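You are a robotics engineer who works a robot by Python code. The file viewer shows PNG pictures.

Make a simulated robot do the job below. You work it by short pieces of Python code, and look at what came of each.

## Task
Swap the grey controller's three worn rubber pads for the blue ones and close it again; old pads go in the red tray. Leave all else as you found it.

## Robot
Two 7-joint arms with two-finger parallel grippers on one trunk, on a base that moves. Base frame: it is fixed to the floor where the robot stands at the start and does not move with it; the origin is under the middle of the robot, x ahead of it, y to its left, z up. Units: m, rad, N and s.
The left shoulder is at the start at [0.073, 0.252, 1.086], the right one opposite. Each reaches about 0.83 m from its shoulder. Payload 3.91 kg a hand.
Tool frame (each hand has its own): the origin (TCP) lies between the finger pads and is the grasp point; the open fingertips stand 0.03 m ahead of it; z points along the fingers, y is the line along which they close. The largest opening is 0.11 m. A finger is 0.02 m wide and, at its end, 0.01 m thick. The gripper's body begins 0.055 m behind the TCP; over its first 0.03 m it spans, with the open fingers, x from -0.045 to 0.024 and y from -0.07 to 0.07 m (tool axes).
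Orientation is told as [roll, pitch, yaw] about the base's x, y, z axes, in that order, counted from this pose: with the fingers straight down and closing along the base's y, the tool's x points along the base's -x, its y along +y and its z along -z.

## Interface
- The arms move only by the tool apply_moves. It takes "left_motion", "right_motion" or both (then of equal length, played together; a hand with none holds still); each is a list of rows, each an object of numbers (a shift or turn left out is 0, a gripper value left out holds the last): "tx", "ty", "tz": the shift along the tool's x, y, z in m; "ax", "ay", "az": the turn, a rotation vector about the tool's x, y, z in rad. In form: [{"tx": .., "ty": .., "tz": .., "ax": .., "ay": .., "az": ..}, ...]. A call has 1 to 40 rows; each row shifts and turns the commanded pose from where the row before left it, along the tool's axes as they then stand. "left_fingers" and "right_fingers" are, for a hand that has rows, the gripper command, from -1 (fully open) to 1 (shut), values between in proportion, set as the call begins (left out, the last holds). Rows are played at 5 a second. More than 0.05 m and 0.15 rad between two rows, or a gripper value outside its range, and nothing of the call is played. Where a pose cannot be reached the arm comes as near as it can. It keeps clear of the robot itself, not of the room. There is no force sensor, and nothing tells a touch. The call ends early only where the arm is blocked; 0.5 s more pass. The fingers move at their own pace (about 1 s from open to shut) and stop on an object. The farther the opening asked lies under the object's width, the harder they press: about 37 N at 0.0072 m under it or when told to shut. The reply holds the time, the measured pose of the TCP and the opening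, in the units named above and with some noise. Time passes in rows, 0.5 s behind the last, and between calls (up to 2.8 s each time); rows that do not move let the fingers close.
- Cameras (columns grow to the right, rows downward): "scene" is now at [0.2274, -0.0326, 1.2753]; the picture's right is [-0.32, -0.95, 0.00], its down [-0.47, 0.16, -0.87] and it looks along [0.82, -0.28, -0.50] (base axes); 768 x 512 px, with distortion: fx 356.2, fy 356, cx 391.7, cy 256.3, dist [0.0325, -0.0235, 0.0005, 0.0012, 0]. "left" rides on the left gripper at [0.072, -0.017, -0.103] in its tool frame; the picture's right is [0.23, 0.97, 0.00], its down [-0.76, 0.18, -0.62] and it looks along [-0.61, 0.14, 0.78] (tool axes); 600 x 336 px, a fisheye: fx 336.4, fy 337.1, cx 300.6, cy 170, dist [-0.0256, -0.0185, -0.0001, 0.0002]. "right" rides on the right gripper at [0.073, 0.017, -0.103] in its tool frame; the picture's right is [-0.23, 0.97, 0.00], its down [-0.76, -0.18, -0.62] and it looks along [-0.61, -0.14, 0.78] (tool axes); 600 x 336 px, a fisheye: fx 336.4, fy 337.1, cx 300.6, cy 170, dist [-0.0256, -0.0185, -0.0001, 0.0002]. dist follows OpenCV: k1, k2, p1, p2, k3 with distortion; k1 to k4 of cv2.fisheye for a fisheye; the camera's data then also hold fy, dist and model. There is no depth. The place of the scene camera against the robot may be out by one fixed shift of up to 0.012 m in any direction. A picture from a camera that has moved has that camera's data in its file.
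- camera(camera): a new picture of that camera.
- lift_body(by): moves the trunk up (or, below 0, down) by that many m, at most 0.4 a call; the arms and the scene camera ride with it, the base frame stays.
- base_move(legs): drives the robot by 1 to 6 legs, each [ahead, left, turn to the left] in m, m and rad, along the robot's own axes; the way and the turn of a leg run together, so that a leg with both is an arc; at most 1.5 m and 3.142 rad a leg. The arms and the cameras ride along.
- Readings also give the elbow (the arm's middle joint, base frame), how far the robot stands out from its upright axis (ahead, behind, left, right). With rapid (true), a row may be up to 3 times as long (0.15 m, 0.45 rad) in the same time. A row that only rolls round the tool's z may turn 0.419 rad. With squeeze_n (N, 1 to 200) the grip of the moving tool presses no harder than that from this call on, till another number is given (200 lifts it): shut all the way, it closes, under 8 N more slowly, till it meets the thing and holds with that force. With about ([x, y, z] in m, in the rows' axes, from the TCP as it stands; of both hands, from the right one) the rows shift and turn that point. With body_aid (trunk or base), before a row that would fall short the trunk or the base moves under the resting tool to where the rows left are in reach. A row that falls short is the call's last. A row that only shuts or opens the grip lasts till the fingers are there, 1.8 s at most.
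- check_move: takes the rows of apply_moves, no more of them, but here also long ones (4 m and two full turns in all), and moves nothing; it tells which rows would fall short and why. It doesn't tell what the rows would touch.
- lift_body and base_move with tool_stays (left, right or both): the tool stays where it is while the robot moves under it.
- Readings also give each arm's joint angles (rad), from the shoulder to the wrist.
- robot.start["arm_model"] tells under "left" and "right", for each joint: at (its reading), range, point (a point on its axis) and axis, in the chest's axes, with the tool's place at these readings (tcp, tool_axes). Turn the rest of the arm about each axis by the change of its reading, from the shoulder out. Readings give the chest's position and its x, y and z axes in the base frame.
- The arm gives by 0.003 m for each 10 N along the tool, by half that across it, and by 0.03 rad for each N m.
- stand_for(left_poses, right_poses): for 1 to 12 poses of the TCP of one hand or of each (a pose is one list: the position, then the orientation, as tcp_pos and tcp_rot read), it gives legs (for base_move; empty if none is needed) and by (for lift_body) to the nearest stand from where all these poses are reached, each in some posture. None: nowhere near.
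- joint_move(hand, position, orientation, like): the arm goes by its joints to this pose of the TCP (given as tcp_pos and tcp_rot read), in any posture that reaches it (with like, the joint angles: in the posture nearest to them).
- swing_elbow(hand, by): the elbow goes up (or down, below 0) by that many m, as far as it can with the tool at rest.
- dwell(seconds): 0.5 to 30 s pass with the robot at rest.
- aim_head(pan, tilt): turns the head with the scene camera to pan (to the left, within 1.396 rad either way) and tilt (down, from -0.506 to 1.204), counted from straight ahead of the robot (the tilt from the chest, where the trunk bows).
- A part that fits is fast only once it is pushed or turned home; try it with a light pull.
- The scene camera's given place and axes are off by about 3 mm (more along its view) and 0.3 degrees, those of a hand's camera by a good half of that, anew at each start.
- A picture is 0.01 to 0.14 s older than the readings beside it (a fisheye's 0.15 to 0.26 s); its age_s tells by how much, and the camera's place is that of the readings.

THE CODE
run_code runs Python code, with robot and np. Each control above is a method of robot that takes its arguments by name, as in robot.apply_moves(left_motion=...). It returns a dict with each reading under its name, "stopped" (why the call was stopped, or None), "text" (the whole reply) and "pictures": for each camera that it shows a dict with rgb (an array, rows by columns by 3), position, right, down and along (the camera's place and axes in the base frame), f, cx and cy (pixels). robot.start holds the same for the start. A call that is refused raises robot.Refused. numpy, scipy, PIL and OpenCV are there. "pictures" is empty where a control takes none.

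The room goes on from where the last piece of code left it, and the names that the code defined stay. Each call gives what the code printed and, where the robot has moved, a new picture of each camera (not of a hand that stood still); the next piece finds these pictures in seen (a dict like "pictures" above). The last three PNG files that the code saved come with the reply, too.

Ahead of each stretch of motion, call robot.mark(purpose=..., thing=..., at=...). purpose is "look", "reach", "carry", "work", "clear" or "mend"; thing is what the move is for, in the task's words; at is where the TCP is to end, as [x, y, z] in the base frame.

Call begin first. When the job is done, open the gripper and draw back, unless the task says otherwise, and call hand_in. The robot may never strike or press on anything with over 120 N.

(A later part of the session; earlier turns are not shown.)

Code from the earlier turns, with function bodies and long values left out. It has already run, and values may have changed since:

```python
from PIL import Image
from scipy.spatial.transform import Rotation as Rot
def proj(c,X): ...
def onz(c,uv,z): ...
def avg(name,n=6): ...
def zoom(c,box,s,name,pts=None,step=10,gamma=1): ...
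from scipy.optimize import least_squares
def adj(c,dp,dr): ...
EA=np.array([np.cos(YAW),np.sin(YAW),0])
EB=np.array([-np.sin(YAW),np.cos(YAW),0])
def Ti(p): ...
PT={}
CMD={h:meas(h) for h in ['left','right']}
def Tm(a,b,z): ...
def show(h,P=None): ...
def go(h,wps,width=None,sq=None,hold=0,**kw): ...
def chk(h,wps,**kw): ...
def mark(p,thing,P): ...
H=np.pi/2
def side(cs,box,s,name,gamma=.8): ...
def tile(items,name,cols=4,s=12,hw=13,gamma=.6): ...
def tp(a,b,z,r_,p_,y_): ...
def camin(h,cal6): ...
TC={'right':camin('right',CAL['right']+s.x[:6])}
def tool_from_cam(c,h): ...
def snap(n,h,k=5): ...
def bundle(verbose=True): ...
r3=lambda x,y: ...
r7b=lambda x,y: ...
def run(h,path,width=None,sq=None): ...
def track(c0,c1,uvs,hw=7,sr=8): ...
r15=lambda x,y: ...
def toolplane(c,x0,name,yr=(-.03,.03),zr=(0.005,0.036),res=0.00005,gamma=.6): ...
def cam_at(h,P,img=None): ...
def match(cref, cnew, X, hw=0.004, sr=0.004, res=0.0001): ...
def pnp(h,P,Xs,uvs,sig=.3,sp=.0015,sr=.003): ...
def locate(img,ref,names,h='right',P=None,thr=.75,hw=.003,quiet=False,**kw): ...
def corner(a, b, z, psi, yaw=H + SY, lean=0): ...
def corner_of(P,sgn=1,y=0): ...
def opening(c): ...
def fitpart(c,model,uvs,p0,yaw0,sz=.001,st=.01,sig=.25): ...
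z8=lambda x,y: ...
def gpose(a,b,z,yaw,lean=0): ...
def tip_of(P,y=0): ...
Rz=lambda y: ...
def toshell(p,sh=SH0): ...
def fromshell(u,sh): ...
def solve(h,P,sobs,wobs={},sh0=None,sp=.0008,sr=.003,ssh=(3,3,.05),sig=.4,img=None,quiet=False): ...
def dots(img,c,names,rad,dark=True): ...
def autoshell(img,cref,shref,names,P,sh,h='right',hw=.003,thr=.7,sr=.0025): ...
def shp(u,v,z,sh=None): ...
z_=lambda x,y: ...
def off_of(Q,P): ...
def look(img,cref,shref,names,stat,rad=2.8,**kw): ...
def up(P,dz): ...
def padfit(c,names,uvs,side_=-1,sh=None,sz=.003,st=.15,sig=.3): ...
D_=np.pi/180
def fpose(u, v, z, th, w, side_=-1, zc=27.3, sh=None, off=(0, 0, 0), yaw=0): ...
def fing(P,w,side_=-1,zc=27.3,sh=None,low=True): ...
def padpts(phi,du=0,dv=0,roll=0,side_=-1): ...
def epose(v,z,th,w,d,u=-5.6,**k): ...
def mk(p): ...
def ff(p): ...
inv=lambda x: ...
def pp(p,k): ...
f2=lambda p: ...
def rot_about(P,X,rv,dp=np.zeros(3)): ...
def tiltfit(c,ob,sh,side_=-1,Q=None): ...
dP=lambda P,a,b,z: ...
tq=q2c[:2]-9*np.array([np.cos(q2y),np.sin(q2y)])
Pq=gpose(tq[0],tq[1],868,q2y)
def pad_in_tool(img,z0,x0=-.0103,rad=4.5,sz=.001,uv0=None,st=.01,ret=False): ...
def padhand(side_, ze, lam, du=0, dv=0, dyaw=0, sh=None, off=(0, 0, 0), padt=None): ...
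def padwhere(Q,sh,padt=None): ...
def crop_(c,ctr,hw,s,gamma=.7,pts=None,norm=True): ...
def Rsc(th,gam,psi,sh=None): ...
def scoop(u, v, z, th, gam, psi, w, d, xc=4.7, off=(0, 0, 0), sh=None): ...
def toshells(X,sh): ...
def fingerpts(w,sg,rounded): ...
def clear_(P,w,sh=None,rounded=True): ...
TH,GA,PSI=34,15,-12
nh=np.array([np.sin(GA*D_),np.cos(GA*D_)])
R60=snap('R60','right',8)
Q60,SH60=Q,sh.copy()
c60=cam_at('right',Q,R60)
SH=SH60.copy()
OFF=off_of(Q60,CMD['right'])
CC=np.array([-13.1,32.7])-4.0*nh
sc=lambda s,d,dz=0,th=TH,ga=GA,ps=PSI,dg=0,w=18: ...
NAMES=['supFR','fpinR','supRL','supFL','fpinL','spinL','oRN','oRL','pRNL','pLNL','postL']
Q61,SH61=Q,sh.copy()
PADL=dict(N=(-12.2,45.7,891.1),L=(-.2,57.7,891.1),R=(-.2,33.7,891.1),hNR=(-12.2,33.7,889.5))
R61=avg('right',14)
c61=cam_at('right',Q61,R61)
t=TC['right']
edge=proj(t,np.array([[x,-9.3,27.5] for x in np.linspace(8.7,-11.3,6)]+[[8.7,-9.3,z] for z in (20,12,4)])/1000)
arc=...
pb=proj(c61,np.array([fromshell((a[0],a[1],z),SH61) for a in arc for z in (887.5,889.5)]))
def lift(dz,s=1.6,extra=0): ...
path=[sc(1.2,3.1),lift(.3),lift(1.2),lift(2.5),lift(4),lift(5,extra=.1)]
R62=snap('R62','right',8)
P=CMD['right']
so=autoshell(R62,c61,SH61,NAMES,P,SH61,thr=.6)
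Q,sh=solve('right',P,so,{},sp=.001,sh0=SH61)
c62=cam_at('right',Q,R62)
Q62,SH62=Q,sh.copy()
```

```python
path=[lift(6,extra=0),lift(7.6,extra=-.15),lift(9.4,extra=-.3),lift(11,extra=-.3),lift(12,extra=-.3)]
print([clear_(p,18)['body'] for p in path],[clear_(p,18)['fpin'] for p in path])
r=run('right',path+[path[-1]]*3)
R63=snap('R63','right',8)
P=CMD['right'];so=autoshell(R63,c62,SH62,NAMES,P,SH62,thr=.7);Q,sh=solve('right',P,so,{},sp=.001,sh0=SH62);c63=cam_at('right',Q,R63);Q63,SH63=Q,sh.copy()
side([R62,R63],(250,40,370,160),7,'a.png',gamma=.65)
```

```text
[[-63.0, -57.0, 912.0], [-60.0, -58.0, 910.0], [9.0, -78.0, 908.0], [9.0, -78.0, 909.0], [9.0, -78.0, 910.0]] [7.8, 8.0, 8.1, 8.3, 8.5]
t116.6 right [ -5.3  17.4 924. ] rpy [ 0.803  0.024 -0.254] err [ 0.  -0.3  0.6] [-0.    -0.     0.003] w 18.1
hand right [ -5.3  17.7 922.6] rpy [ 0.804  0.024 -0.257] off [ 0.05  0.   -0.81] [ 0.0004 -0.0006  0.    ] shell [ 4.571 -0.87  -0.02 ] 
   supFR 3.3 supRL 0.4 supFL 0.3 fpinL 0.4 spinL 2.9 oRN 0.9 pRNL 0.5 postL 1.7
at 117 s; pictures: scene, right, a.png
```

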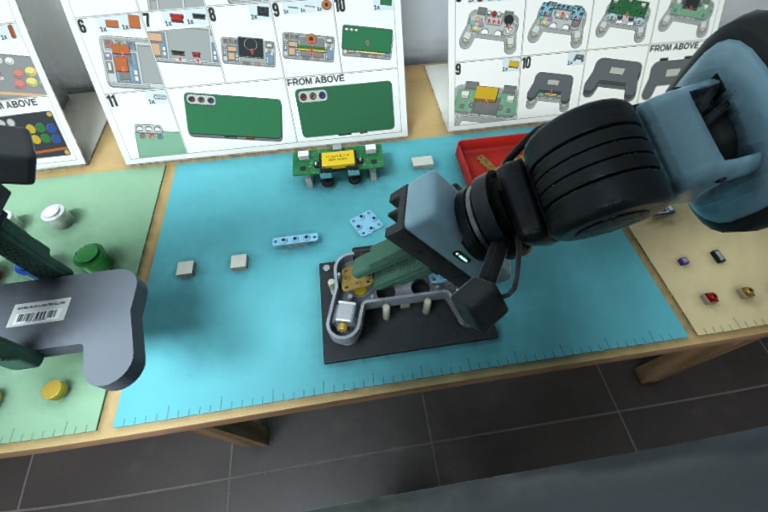

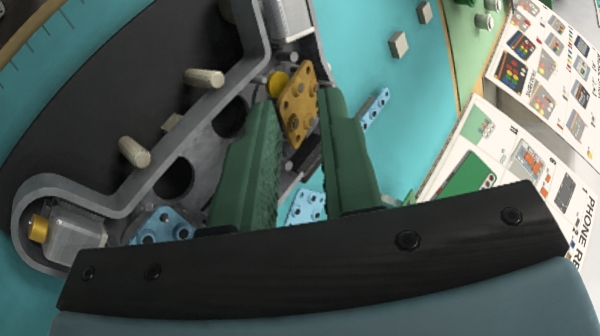

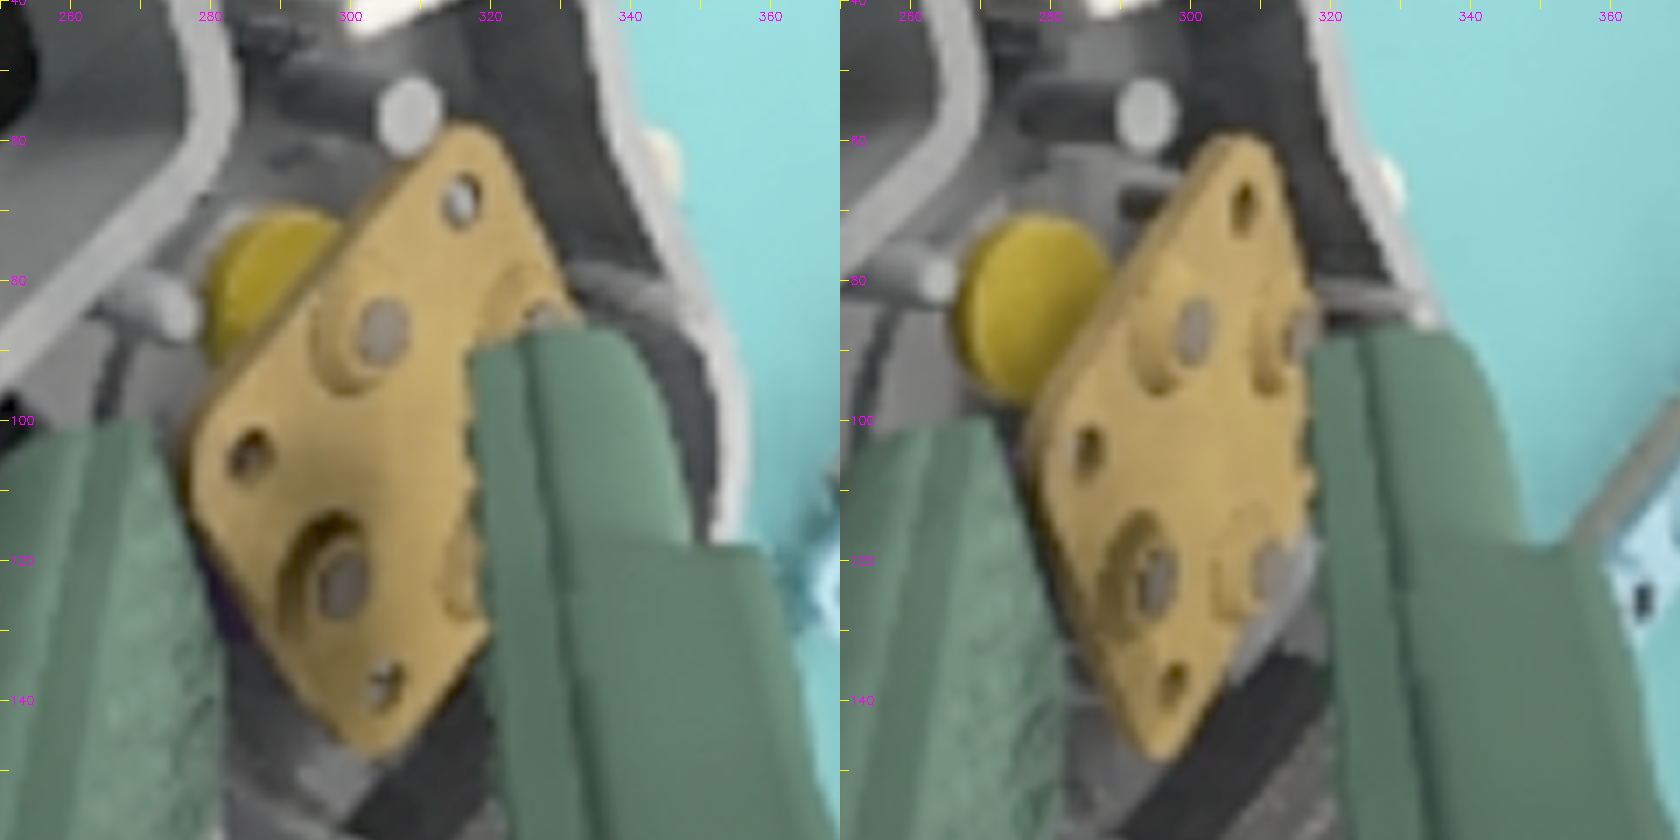

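```python
M_={'F':(12,0,3.6),'L':(0,12,3.6),'N':(-12,0,3.6),'R':(0,-12,3.6),'hFL':(12,12,2),'hNR':(-12,-12,2),'hFR':(12,-12,2),'hNL':(-12,12,2)}
ob={'N':(300.6,87.2),'R':(295.2,122.2),'hNR':(285.6,104.3),'hNL':(307.5,69.8),'hFR':(297.8,138),'F':(311.3,122)}
loc=lambda p,m:np.array([0,45.9,887.5])+p[:3]+Rot.from_rotvec(p[3:]).apply(np.array(m,float))
f2=lambda p:np.r_[((proj(c63,np.array([fromshell(loc(p,M_[k]),SH63) for k in ob]))-np.array(list(ob.values())))/.4).ravel(),(loc(p,(16.2,4.2,0))[2]-887.5)/.5,(loc(p,(4.2,16.2,0))[2]-887.5)/.5]
s2=least_squares(f2,np.array([0,0,4,-.2,.2,0]),loss='soft_l1');pL=s2.x;print(pL.round(3),(s2.fun*.4).round(1))
intool=lambda m,Q=Q63:np.round(Q[1].T@(fromshell(loc(pL,m),SH63)-Q[0])*1000,1)
for n,m in dict(corner=(-14.2,-16.8,0),cornerF=(-16.8,-14.2,0),edge0=(0,-17,0),domeR=(0,-15,3.6),far=(16,16,0),outer=(4,17,0)).items(): print(n,loc(pL,m).round(1),intool(m))
n_=intool((0,0,100))-intool((0,0,0));print('pad normal in tool',n_/100)
```

```text
[ 0.881  2.019  4.247 -0.223  0.213 -0.006] [-0.2 -0.6 -0.   0.7 -0.1 -0.1  0.6  0.   0.3  0.6 -0.3 -0.5 -0.1 -0.2]
corner [-12.7  32.  898.4] [ 5.  -8.7 25.9]
cornerF [-15.3  34.6 898.4] [ 8.2 -7.5 27.4]
edge0 [  1.2  31.3 895.5] [-8.7 -8.7 29.7]
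domeR [  1.9  34.1 898.5] [-8.7 -4.6 29.6]
far [ 16.2  63.  884.9] [-16.1   7.6  61.7]
outer [  4.5  64.4 887.2] [-4.3  8.  59.2]
pad normal in tool [-0.13   0.871 -0.475]
at 117 s; pictures: none, as the robot has not moved
```

```python
P0=CMD['right'];Xc=P0[0]+P0[1]@np.array([.005,-.009,.0255]);push=(EA*.47+EB*.88)*.0032
path=[rot_about(P0,Xc,P0[1][:,2]*.19*f,push*g) for f,g in ((.35,.05),(.8,.25),(1,.55),(1,.85),(1,1))]
print([clear_(p,18) for p in (path[2],path[-1])])
r=run('right',path+[path[-1]]*5,width=0,sq=5)
R64=snap('R64','right',6);cS=avg('scene',8)
side([R63,R64],(250,40,370,160),7,'a.png',gamma=.65)
zoom(cS,(315,235,435,350),8,'b.png',gamma=.8)
```

```text
[{'floor': 9.0, 'ring': 5.0, 'btn': 2.4, 'fpin': 7.2, 'tall': 8.1, 'wall': 5.8, 'frame': 4.4, 'sup': 18.5, 'upper z': 908.2, 'body': [-4.0, -78.0, 904.0]}, {'floor': 9.0, 'ring': 5.0, 'btn': 2.1, 'fpin': 7.4, 'tall': 7.7, 'wall': 6.3, 'frame': 4.5, 'sup': 17.7, 'upper z': 908.2, 'body': [-3.0, -77.0, 904.0]}]
t118.8 right [ -3.6  17.5 923. ] rpy [ 0.795  0.162 -0.391] err [-1.1 -1.9  0.4] [ 0.004 -0.    -0.001] w 4.0
at 119 s; pictures: scene, right, a.png, b.png
```

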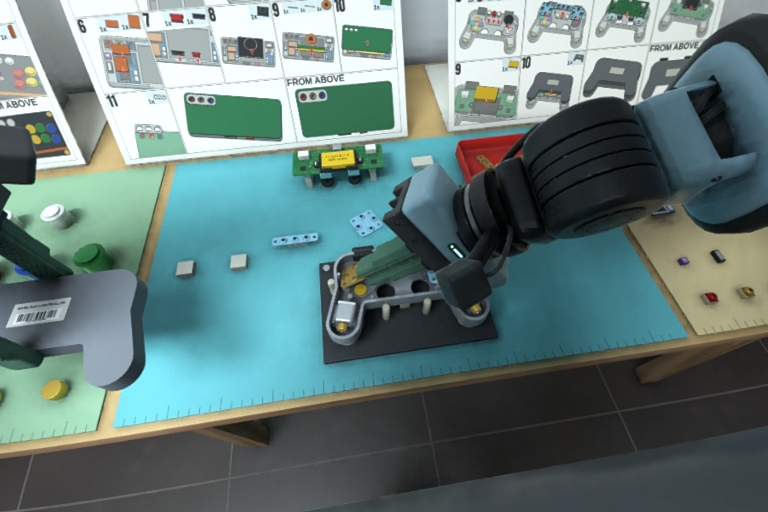

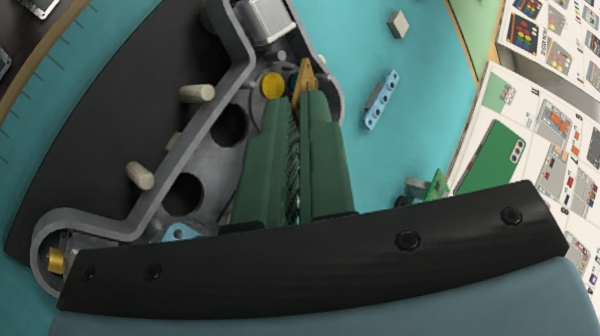

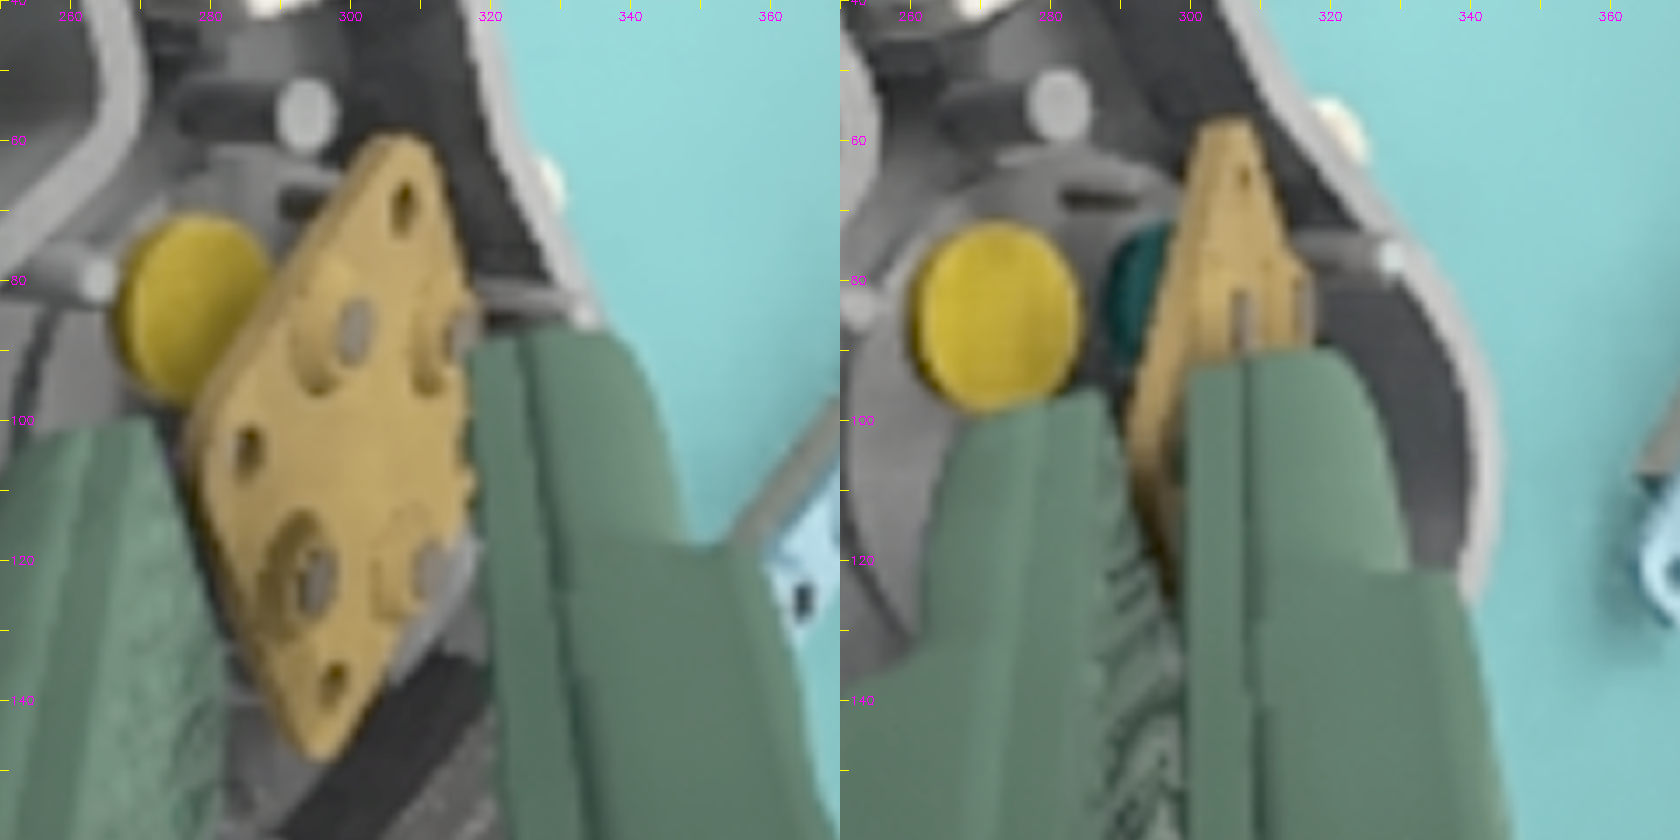

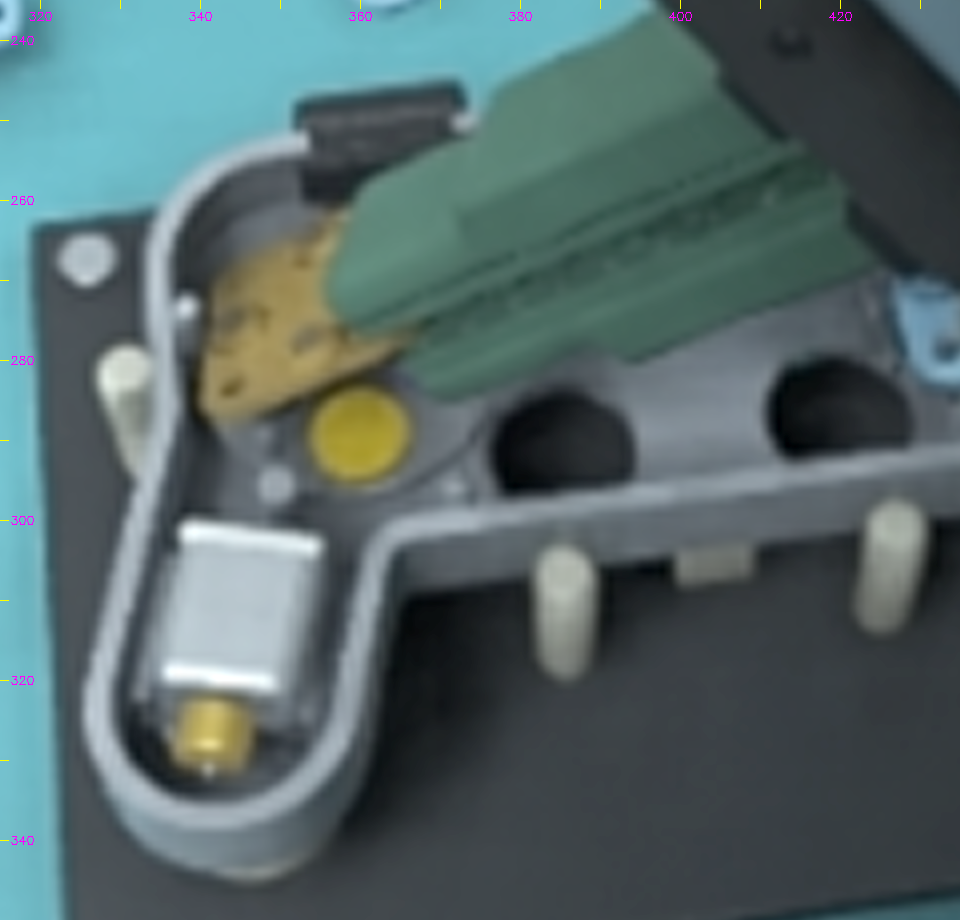

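```python
P0=CMD['right']
path=[dP(P0,-.6,-1.2,1),dP(P0,-.9,-1.8,3.5),dP(P0,-.9,-1.8,7),dP(P0,-.9,-1.8,11),dP(P0,-.9,-1.8,15),dP(P0,-.9,-1.8,18)]
mark('carry','old left rubber pad',path[-1])
r=run('right',path+[path[-1]]*2,width=0,sq=7)
R65=snap('R65','right',6);cS2=avg('scene',8)
side([R64,R65],(230,30,350,160),7,'a.png',gamma=.65)
side([cS,cS2],(310,230,510,370),5,'b.png')
```

```text
t120.5 right [ -4.3  19.  939. ] rpy [ 0.795  0.164 -0.391] err [-0.9  1.5 -1.6] [ 0.005  0.002 -0.001] w 1.9
at 121 s; pictures: scene, right, a.png, b.png
```

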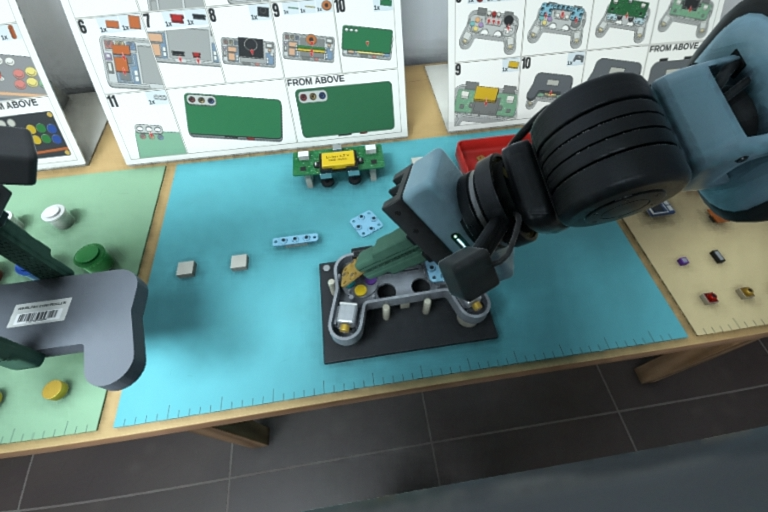

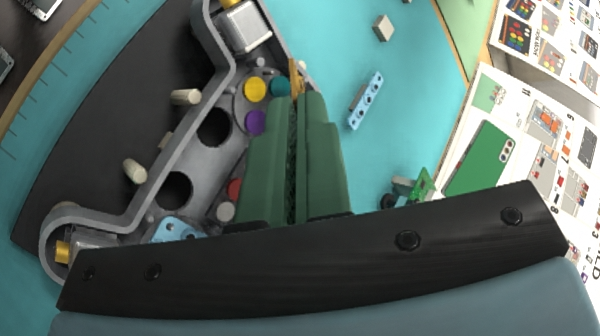

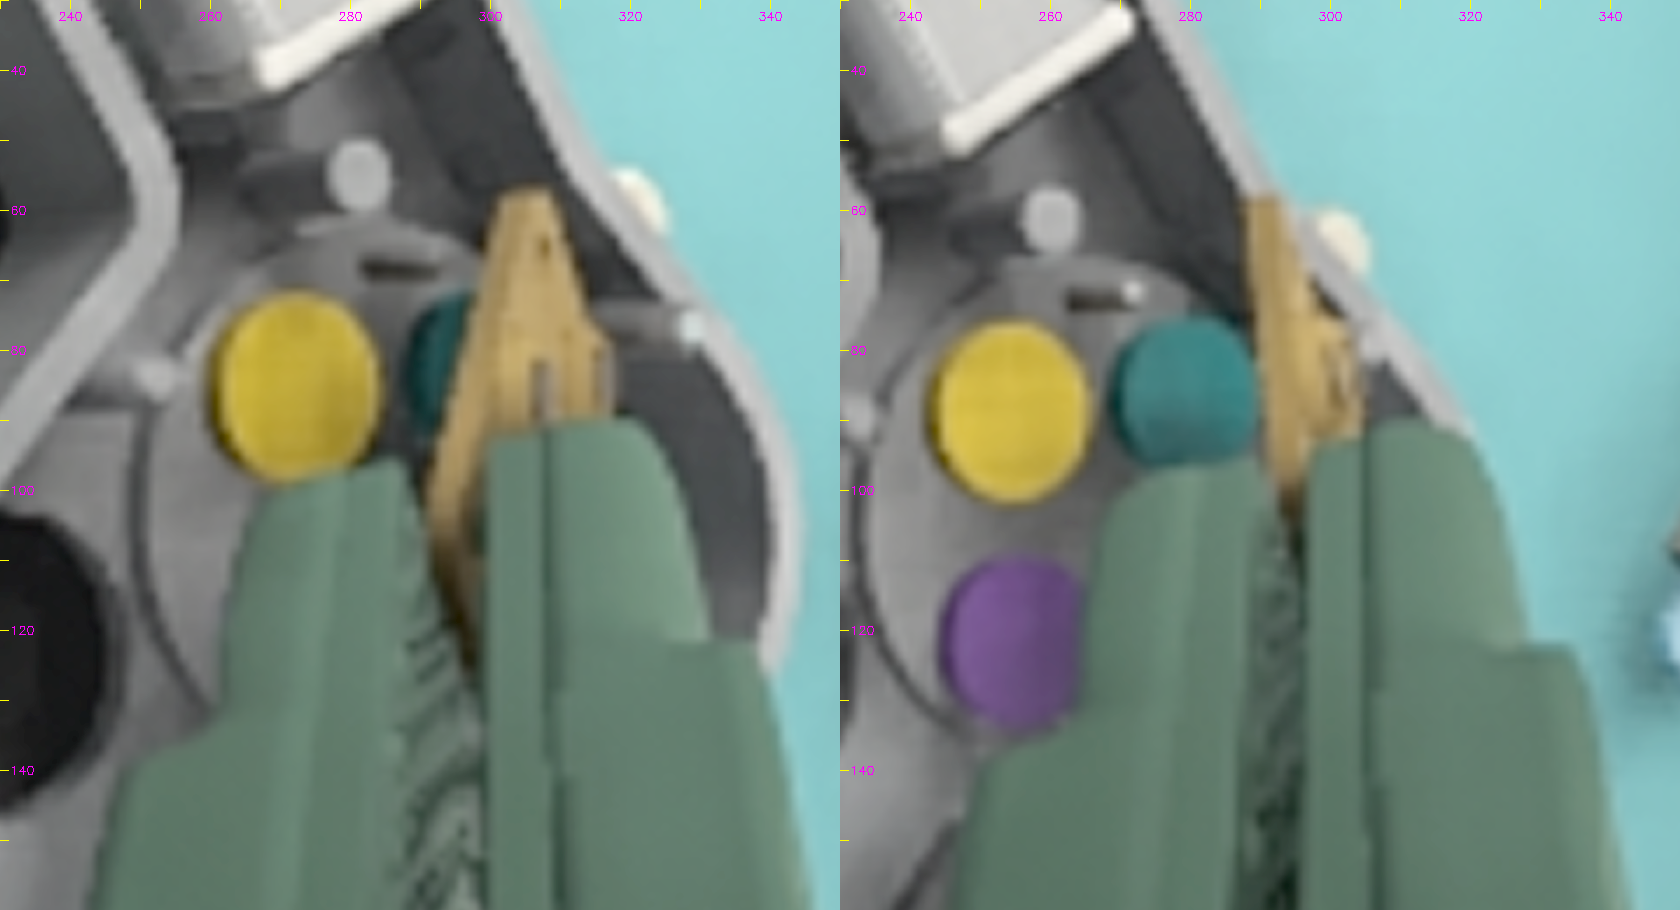

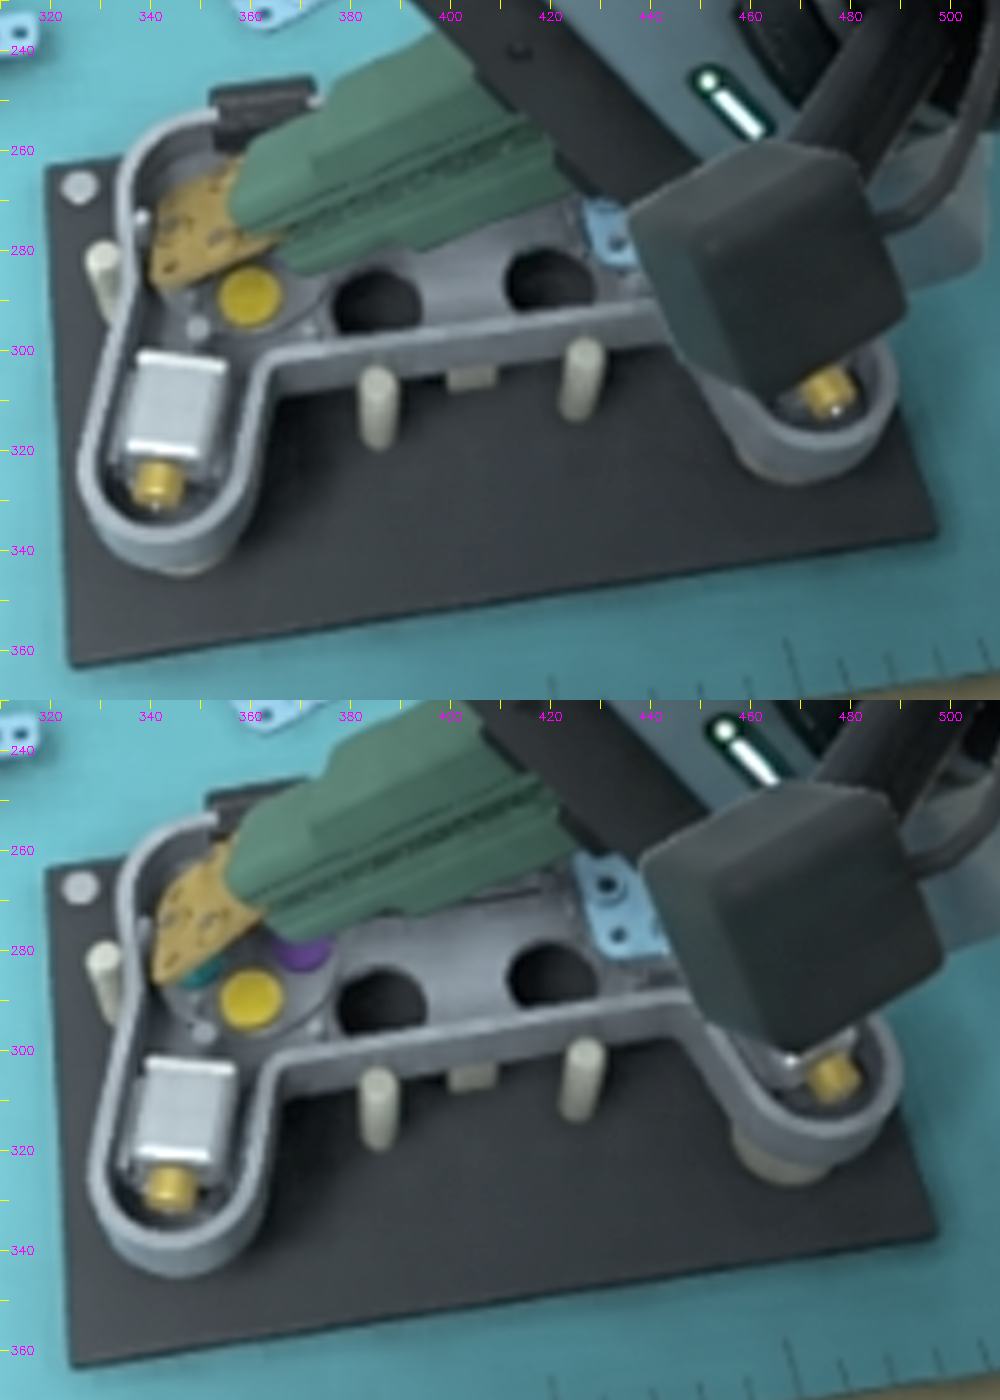

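```python
R_=CMD['right'][1]
Pt=(Tm(186,-170,863)-R_@np.array([-.016,0,.063]),R_)
P1=dP(CMD['right'],2,-3,24);P2=dP(Pt,-6,4,42)
print(show('right',Pt),show('right',P1),show('right',P2))
B=np.array([Ti(Pt[0]+R_@np.array([x,y,z])/1000)*1000 for x in(-45,24) for y in(-70,70) for z in (-55,-85)]);print(B.round(0))
chk('right',[P1,P2,Pt])
```

```text
right [ 160.9 -208.1  909.3] rpy [ 0.791  0.16  -0.39 ] right [ -1.4  14.6 964.6] rpy [ 0.791  0.16  -0.39 ] right [ 154.9 -204.1  951.3] rpy [ 0.791  0.16  -0.39 ]
[[ 167. -306.  891.]
 [ 162. -327.  912.]
 [ 219. -221.  989.]
 [ 214. -242. 1010.]
 [ 104. -280.  902.]
 [  99. -301.  923.]
 [ 156. -195. 1000.]
 [ 151. -216. 1021.]]
every row is in reach
at 121 s; pictures: scene
```

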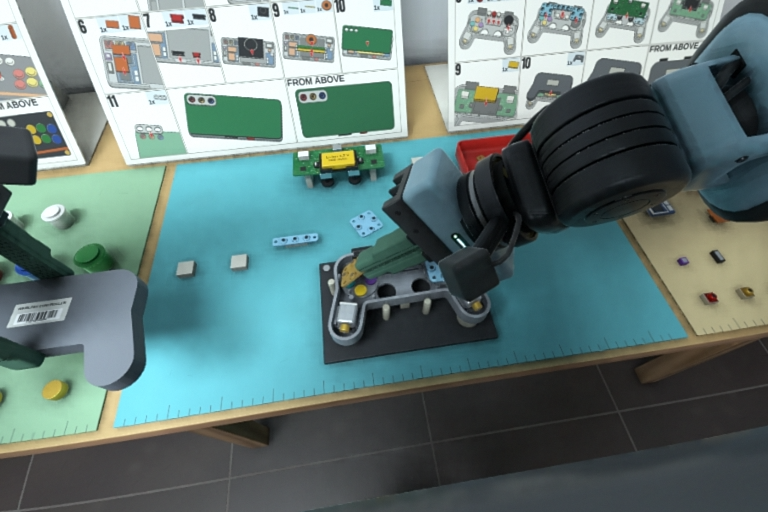

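```python
mark('carry','old left rubber pad',Pt)
r=go('right',[P1,P2,Pt],v=0.026,hold=1)
R66=snap('R66','right',4);cS=avg('scene',8)
zoom(cS,(420,110,600,230),6,'a.png',gamma=.8)
zoom(R66,(200,10,400,160),6,'b.png',gamma=.7)
zoom(cS,(310,225,510,370),6,'c.png',gamma=.8)
```

```text
t123.8 right [ 160.5 -208.6  908.4] rpy [ 0.787  0.162 -0.39 ] err [-0.4 -0.5 -0.9] [-0.003  0.003  0.001] w 2.0
at 124 s; pictures: scene, right, a.png, b.png, c.png
```

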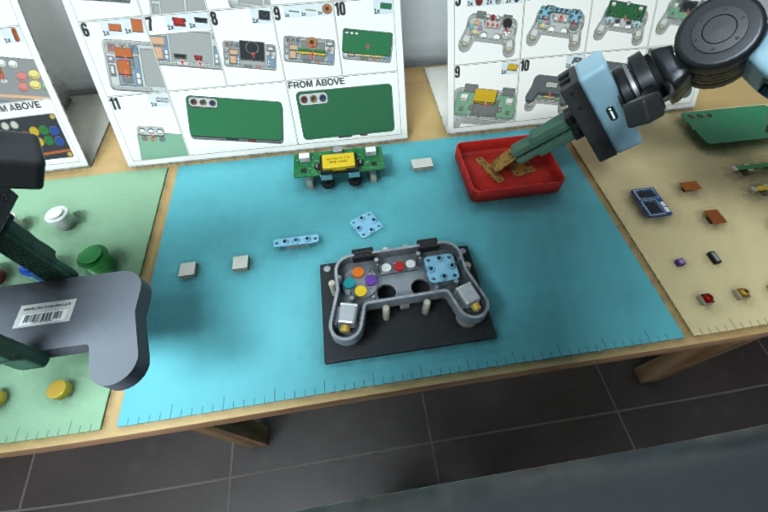

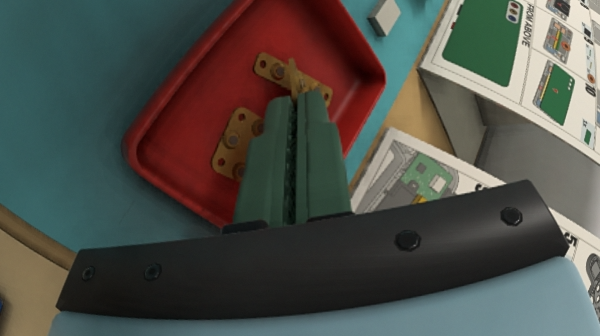

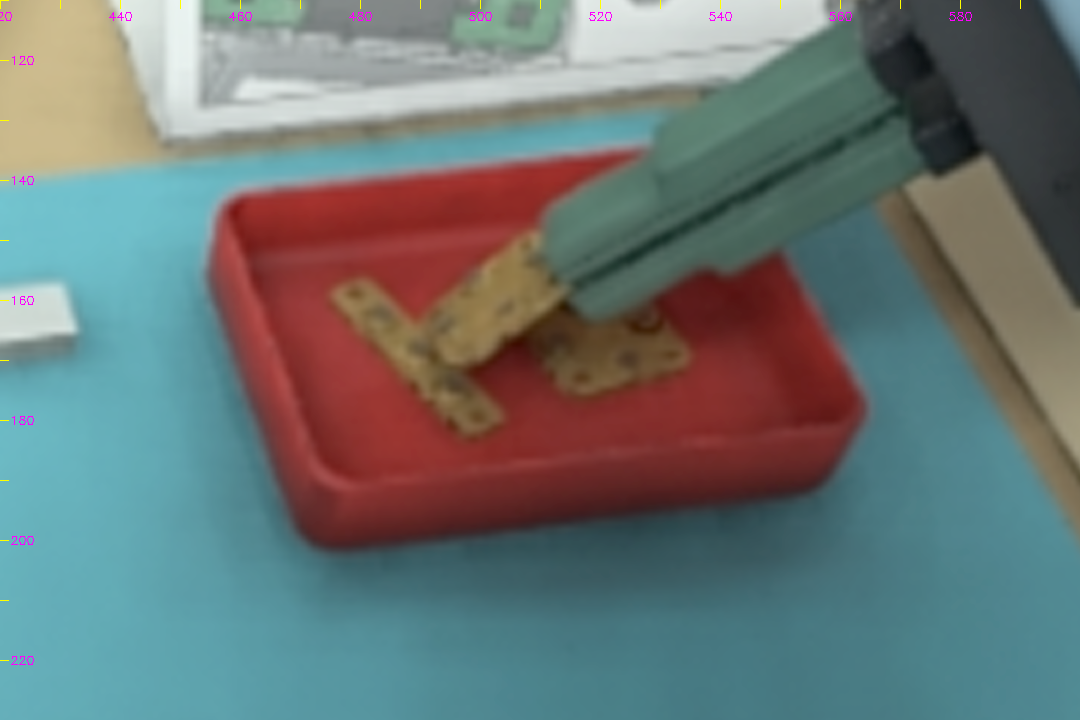

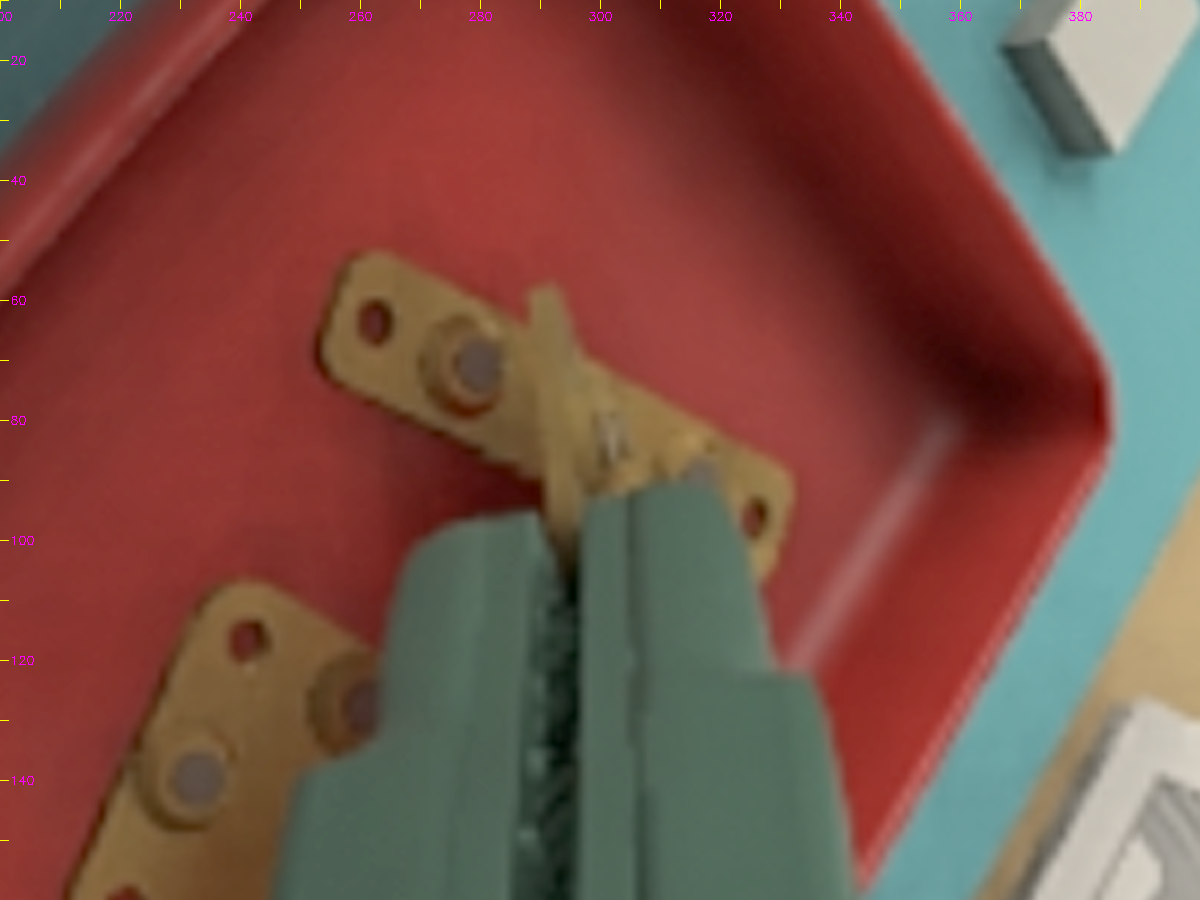

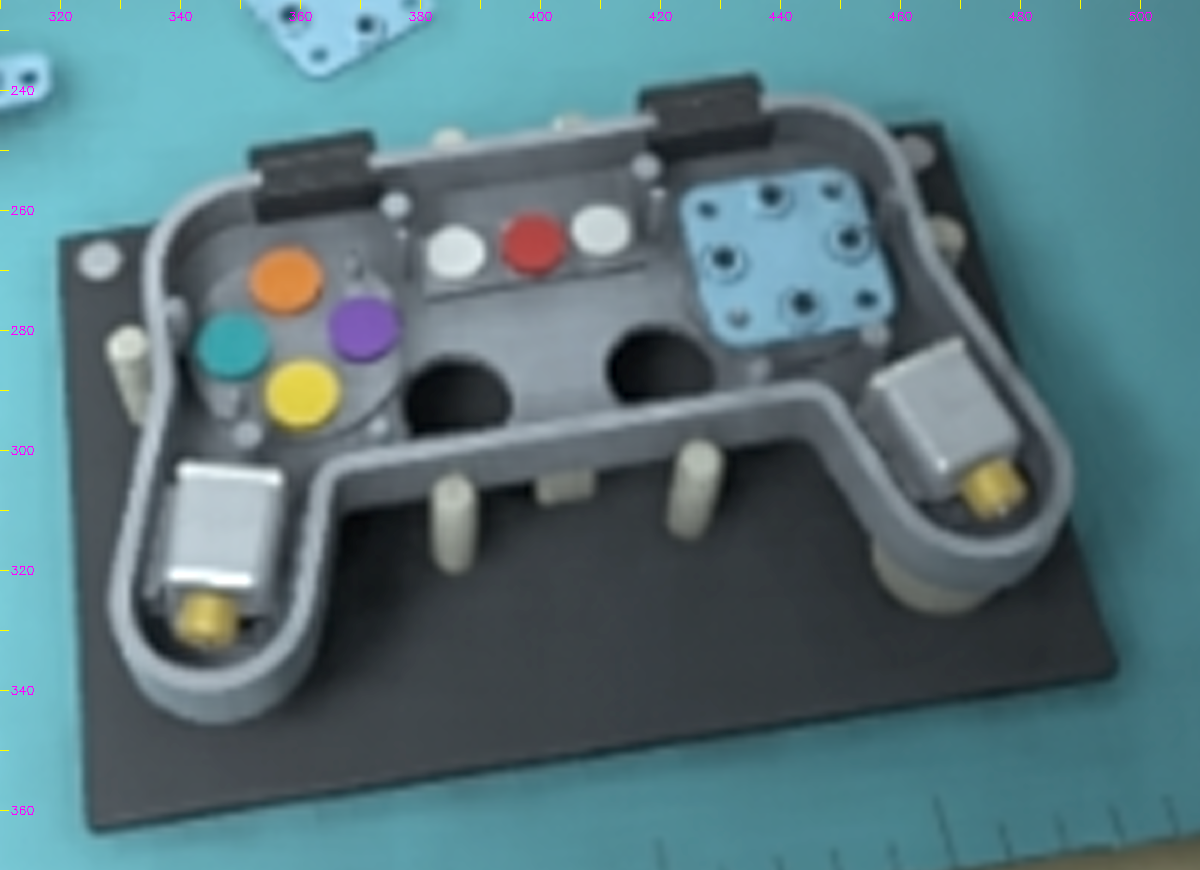

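```python
P0=CMD['right'];Pb=(P0[0]-P0[1][:,2]*.009,P0[1])
mark('clear','old left rubber pad',Pb)
r=run('right',[P0,P0,(P0[0]-P0[1][:,2]*.004,P0[1]),Pb],width=20,sq=20)
q1=np.array([Ti(PT[k])*1000 for k in ('q1F','q1L','q1N','q1R')]);q1c=q1.mean(0)
q1y=np.mean([np.arctan2(*(q1[0]-q1[2])[[1,0]]),np.arctan2(*(q1[1]-q1[3])[[1,0]])-H]);print(q1.round(2),q1c,q1y)
tq=q1c[:2]-9*np.array([np.cos(q1y),np.sin(q1y)])
Pq=gpose(tq[0]+.5,tq[1],868,q1y)
mark('reach','second blue square pad',Pq)
r=go('right',[dP(Pb,-6,4,32),gpose(tq[0]+4,tq[1]-14,912,q1y-.08,-4*D_),Pq],width=43,hold=2)
R67=snap('R67','right',8);cS=avg('scene',8)
zoom(cS,(420,110,600,230),6,'a.png',gamma=.8)
zoom(R67,(200,20,400,200),5,'b.png',gamma=.8)
```

```text
t125.3 right [ 159.2 -214.1  915.1] rpy [ 0.789  0.16  -0.392] err [-0.2  0.3 -0.4] [-0.002  0.    -0.001] w 20.0
Traceback (most recent call last):
  File "code119", line 5, in <module>
    q1=np.array([Ti(PT[k])*1000 for k in ('q1F','q1L','q1N','q1R')]);q1c=q1.mean(0)
                    ~~^^^
KeyError: 'q1F'
at 125 s; pictures: scene, right
```

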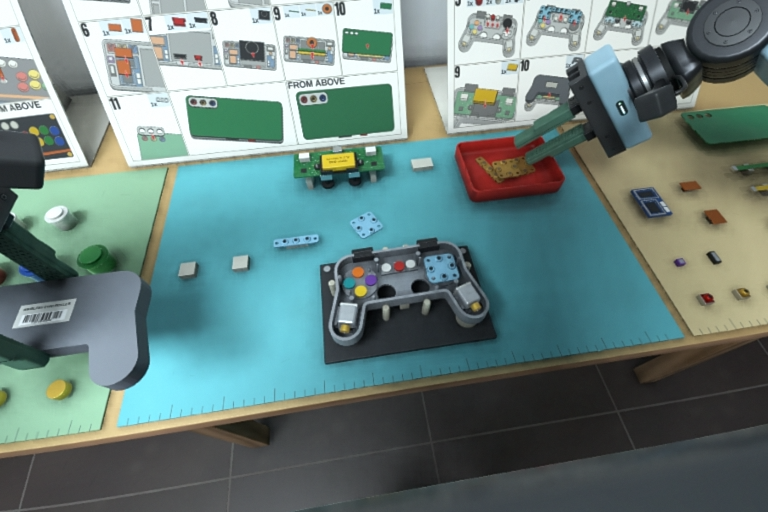

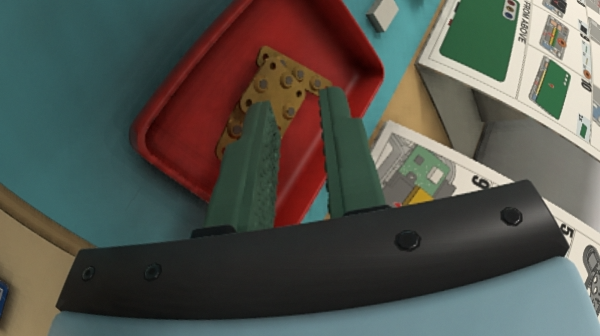

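```python
Q1N=[k for k in PT if k.startswith('q1')];print({k:(Ti(PT[k])*1000).round(2).tolist() for k in Q1N})
print({k:(Ti(PT[k])*1000).round(2).tolist() for k in PT if k.startswith('st')})
q1c=np.array([105.3,29.8,858.1]);q1y=0.45
tq=q1c[:2]-9*np.array([np.cos(q1y),np.sin(q1y)])
Pq=gpose(tq[0]+.5,tq[1],868,q1y)
mark('reach','second blue square pad',Pq)
r=go('right',[dP(Pb,-6,4,32),gpose(tq[0]+4,tq[1]-14,912,q1y-.08,-4*D_),Pq],width=43,hold=2)
R67=snap('R67','right',8);cS=avg('scene',8)
zoom(cS,(420,110,600,230),6,'a.png',gamma=.8)
zoom(R67,(200,20,400,200),5,'b.png',gamma=.8)
ct,rv,uv=pad_in_tool(R67,.038,rad=4.2,sz=.002)
```

```text
{'q1FL': [116.62, 34.85, 858.07], 'q1FR': [111.08, 18.79, 857.97], 'q1NL': [100.41, 40.32, 858.2], 'q1NR': [94.97, 24.33, 858.08]}
{'stL': [88.16, 134.45, 866.43], 'stM': [88.3, 120.56, 866.21], 'stR': [88.11, 106.52, 866.28], 'sthL': [88.05, 144.25, 865.4], 'sthR': [87.74, 96.52, 864.52]}
t128.3 right [ 95.9  23.8 895.4] rpy [-0.001  0.     0.449] err [-0.7 -1.6 -1.1] [-0.001 -0.    -0.001] w 42.8
pad in tool [-10.19   2.12  36.34] rot [ 0.003  0.001 -0.005] res 0.12 [[312.6, 140.6], [332.1, 115.3], [301.4, 98.2], [282.8, 125.4]]
at 128 s; pictures: scene, right, a.png, b.png
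```

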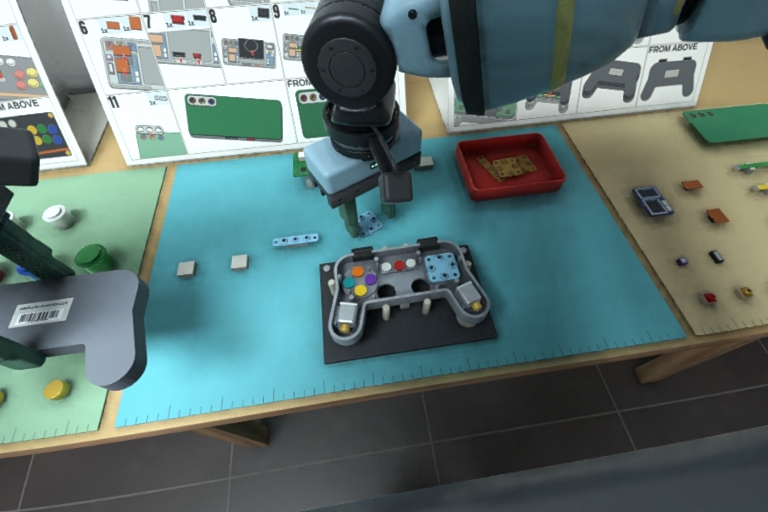

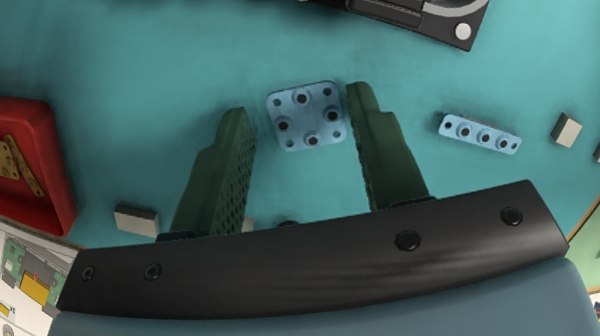

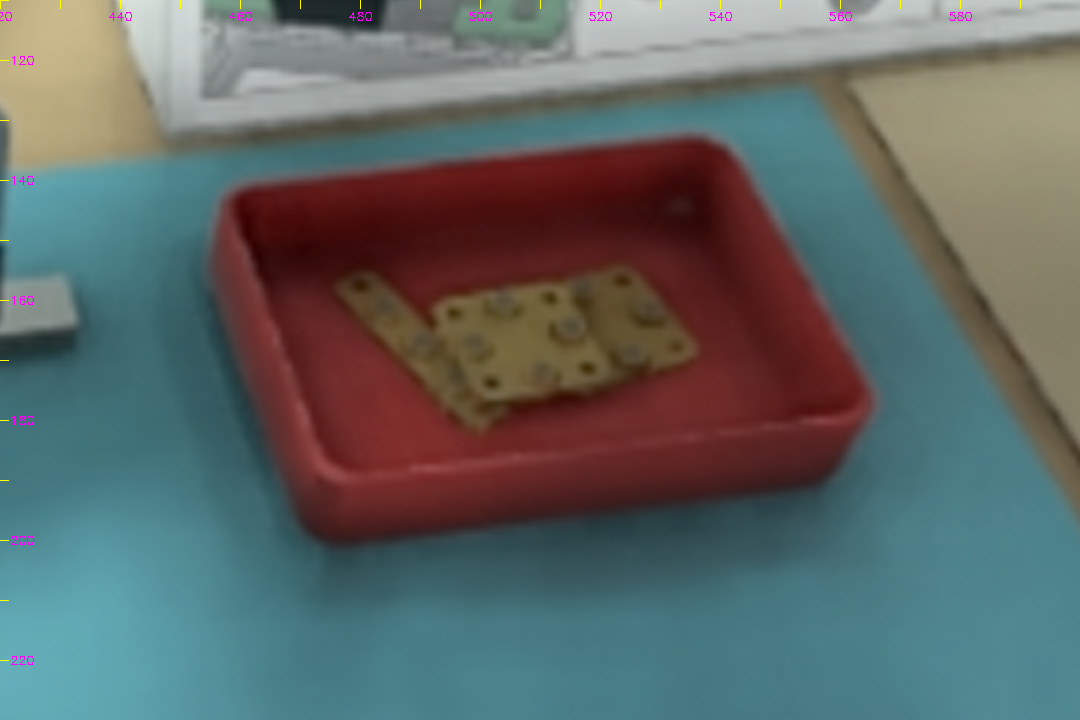

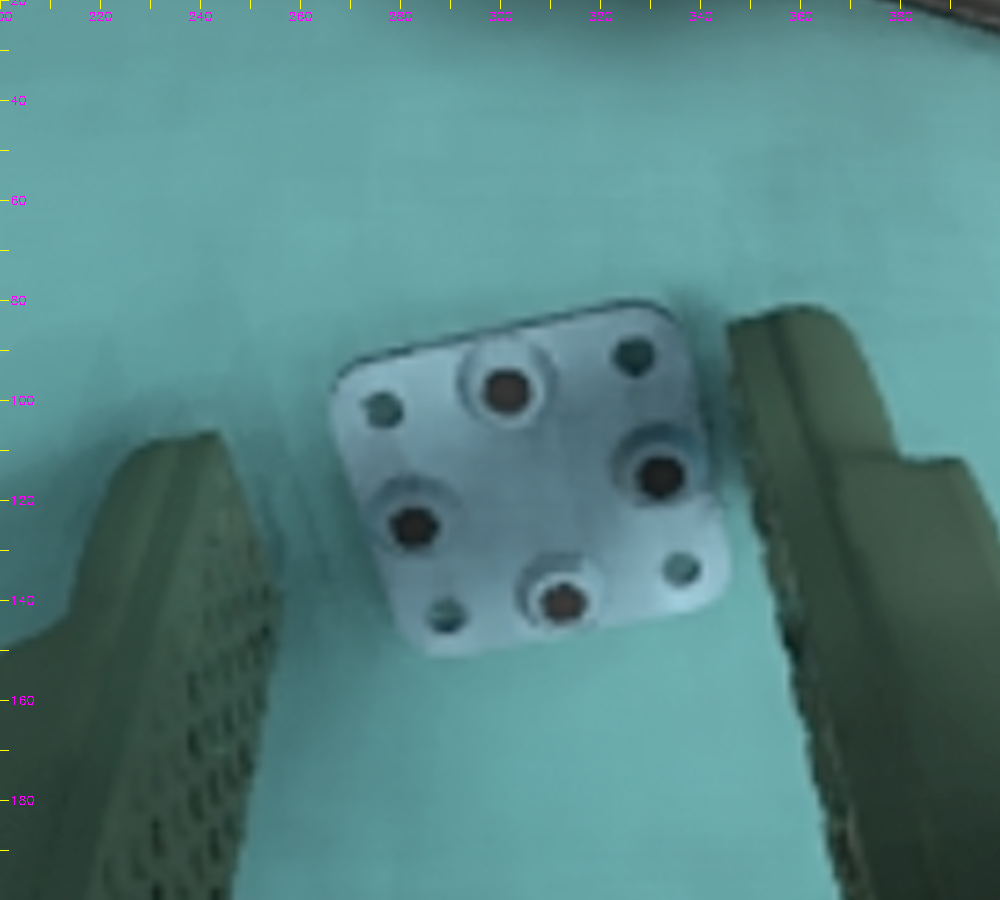

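```python
P0=CMD['right'];Pg=(P0[0]+P0[1]@np.array([-.0002,.0021,.0134]),P0[1]@Rot.from_rotvec([0,0,-.01]).as_matrix())
print(tip_of(Pg))
r=go('right',[Pg],v=.006,hold=2)
R68=snap('R68','right',6);ct,rv,uv=pad_in_tool(R68,.0245,rad=4.6,sz=.005)
if abs(ct[1])<.001 and ct[2]<.0246:
    r=go('right',[],width=29,sq=8,hold=4)
    R69=snap('R69','right',4);_=pad_in_tool(R69,.0243,rad=4.6,sz=.0003)
    if 31.5<r['right_grip_width']*1000<35.5:
        Pu=up(CMD['right'],12);mark('carry','second blue square pad',Pu)
        r=go('right',[Pu],v=.006,hold=1)
        R70=snap('R70','right',6);ct,rv,uv=pad_in_tool(R70,.0243,rad=4.6,sz=.0003)
        side([R69,R70],(220,60,380,180),5,'b.png',gamma=.8)
```

```text
[ 96.96  27.87 854.6 ]
t129.5 right [ 96.2  25.8 883.4] rpy [-0.001  0.     0.457] err [ 0.4 -1.5  0.3] [-0.001 -0.    -0.003] w 42.8
pad in tool [-10.17  -0.83  24.2 ] rot [-0.001  0.005 -0.   ] res 0.16 [[307.1, 156.4], [327.6, 130.1], [294.9, 112.5], [275.1, 140.3]]
t131.3 right [ 96.1  26.  883.4] rpy [-0.001  0.001  0.463] err [ 0.2 -1.3  0.3] [-0.001  0.     0.003] w 33.5
pad in tool [-10.63  -0.26  23.87] rot [-0.035 -0.005  0.008] res 0.34 [[308.4, 157.6], [329.5, 132.1], [296.2, 113.2], [276.6, 140.4]]
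t132.5 right [ 96.4  26.2 893.3] rpy [-0.001  0.001  0.465] err [ 0.6 -1.2 -1.8] [-0.001  0.     0.005] w 33.5
pad in tool [-10.57  -0.24  23.77] rot [-0.034 -0.004  0.009] res 0.34 [[308.4, 157.6], [329.6, 132.1], [296.2, 113.2], [276.5, 140.4]]
at 133 s; pictures: scene, right, b.png
```

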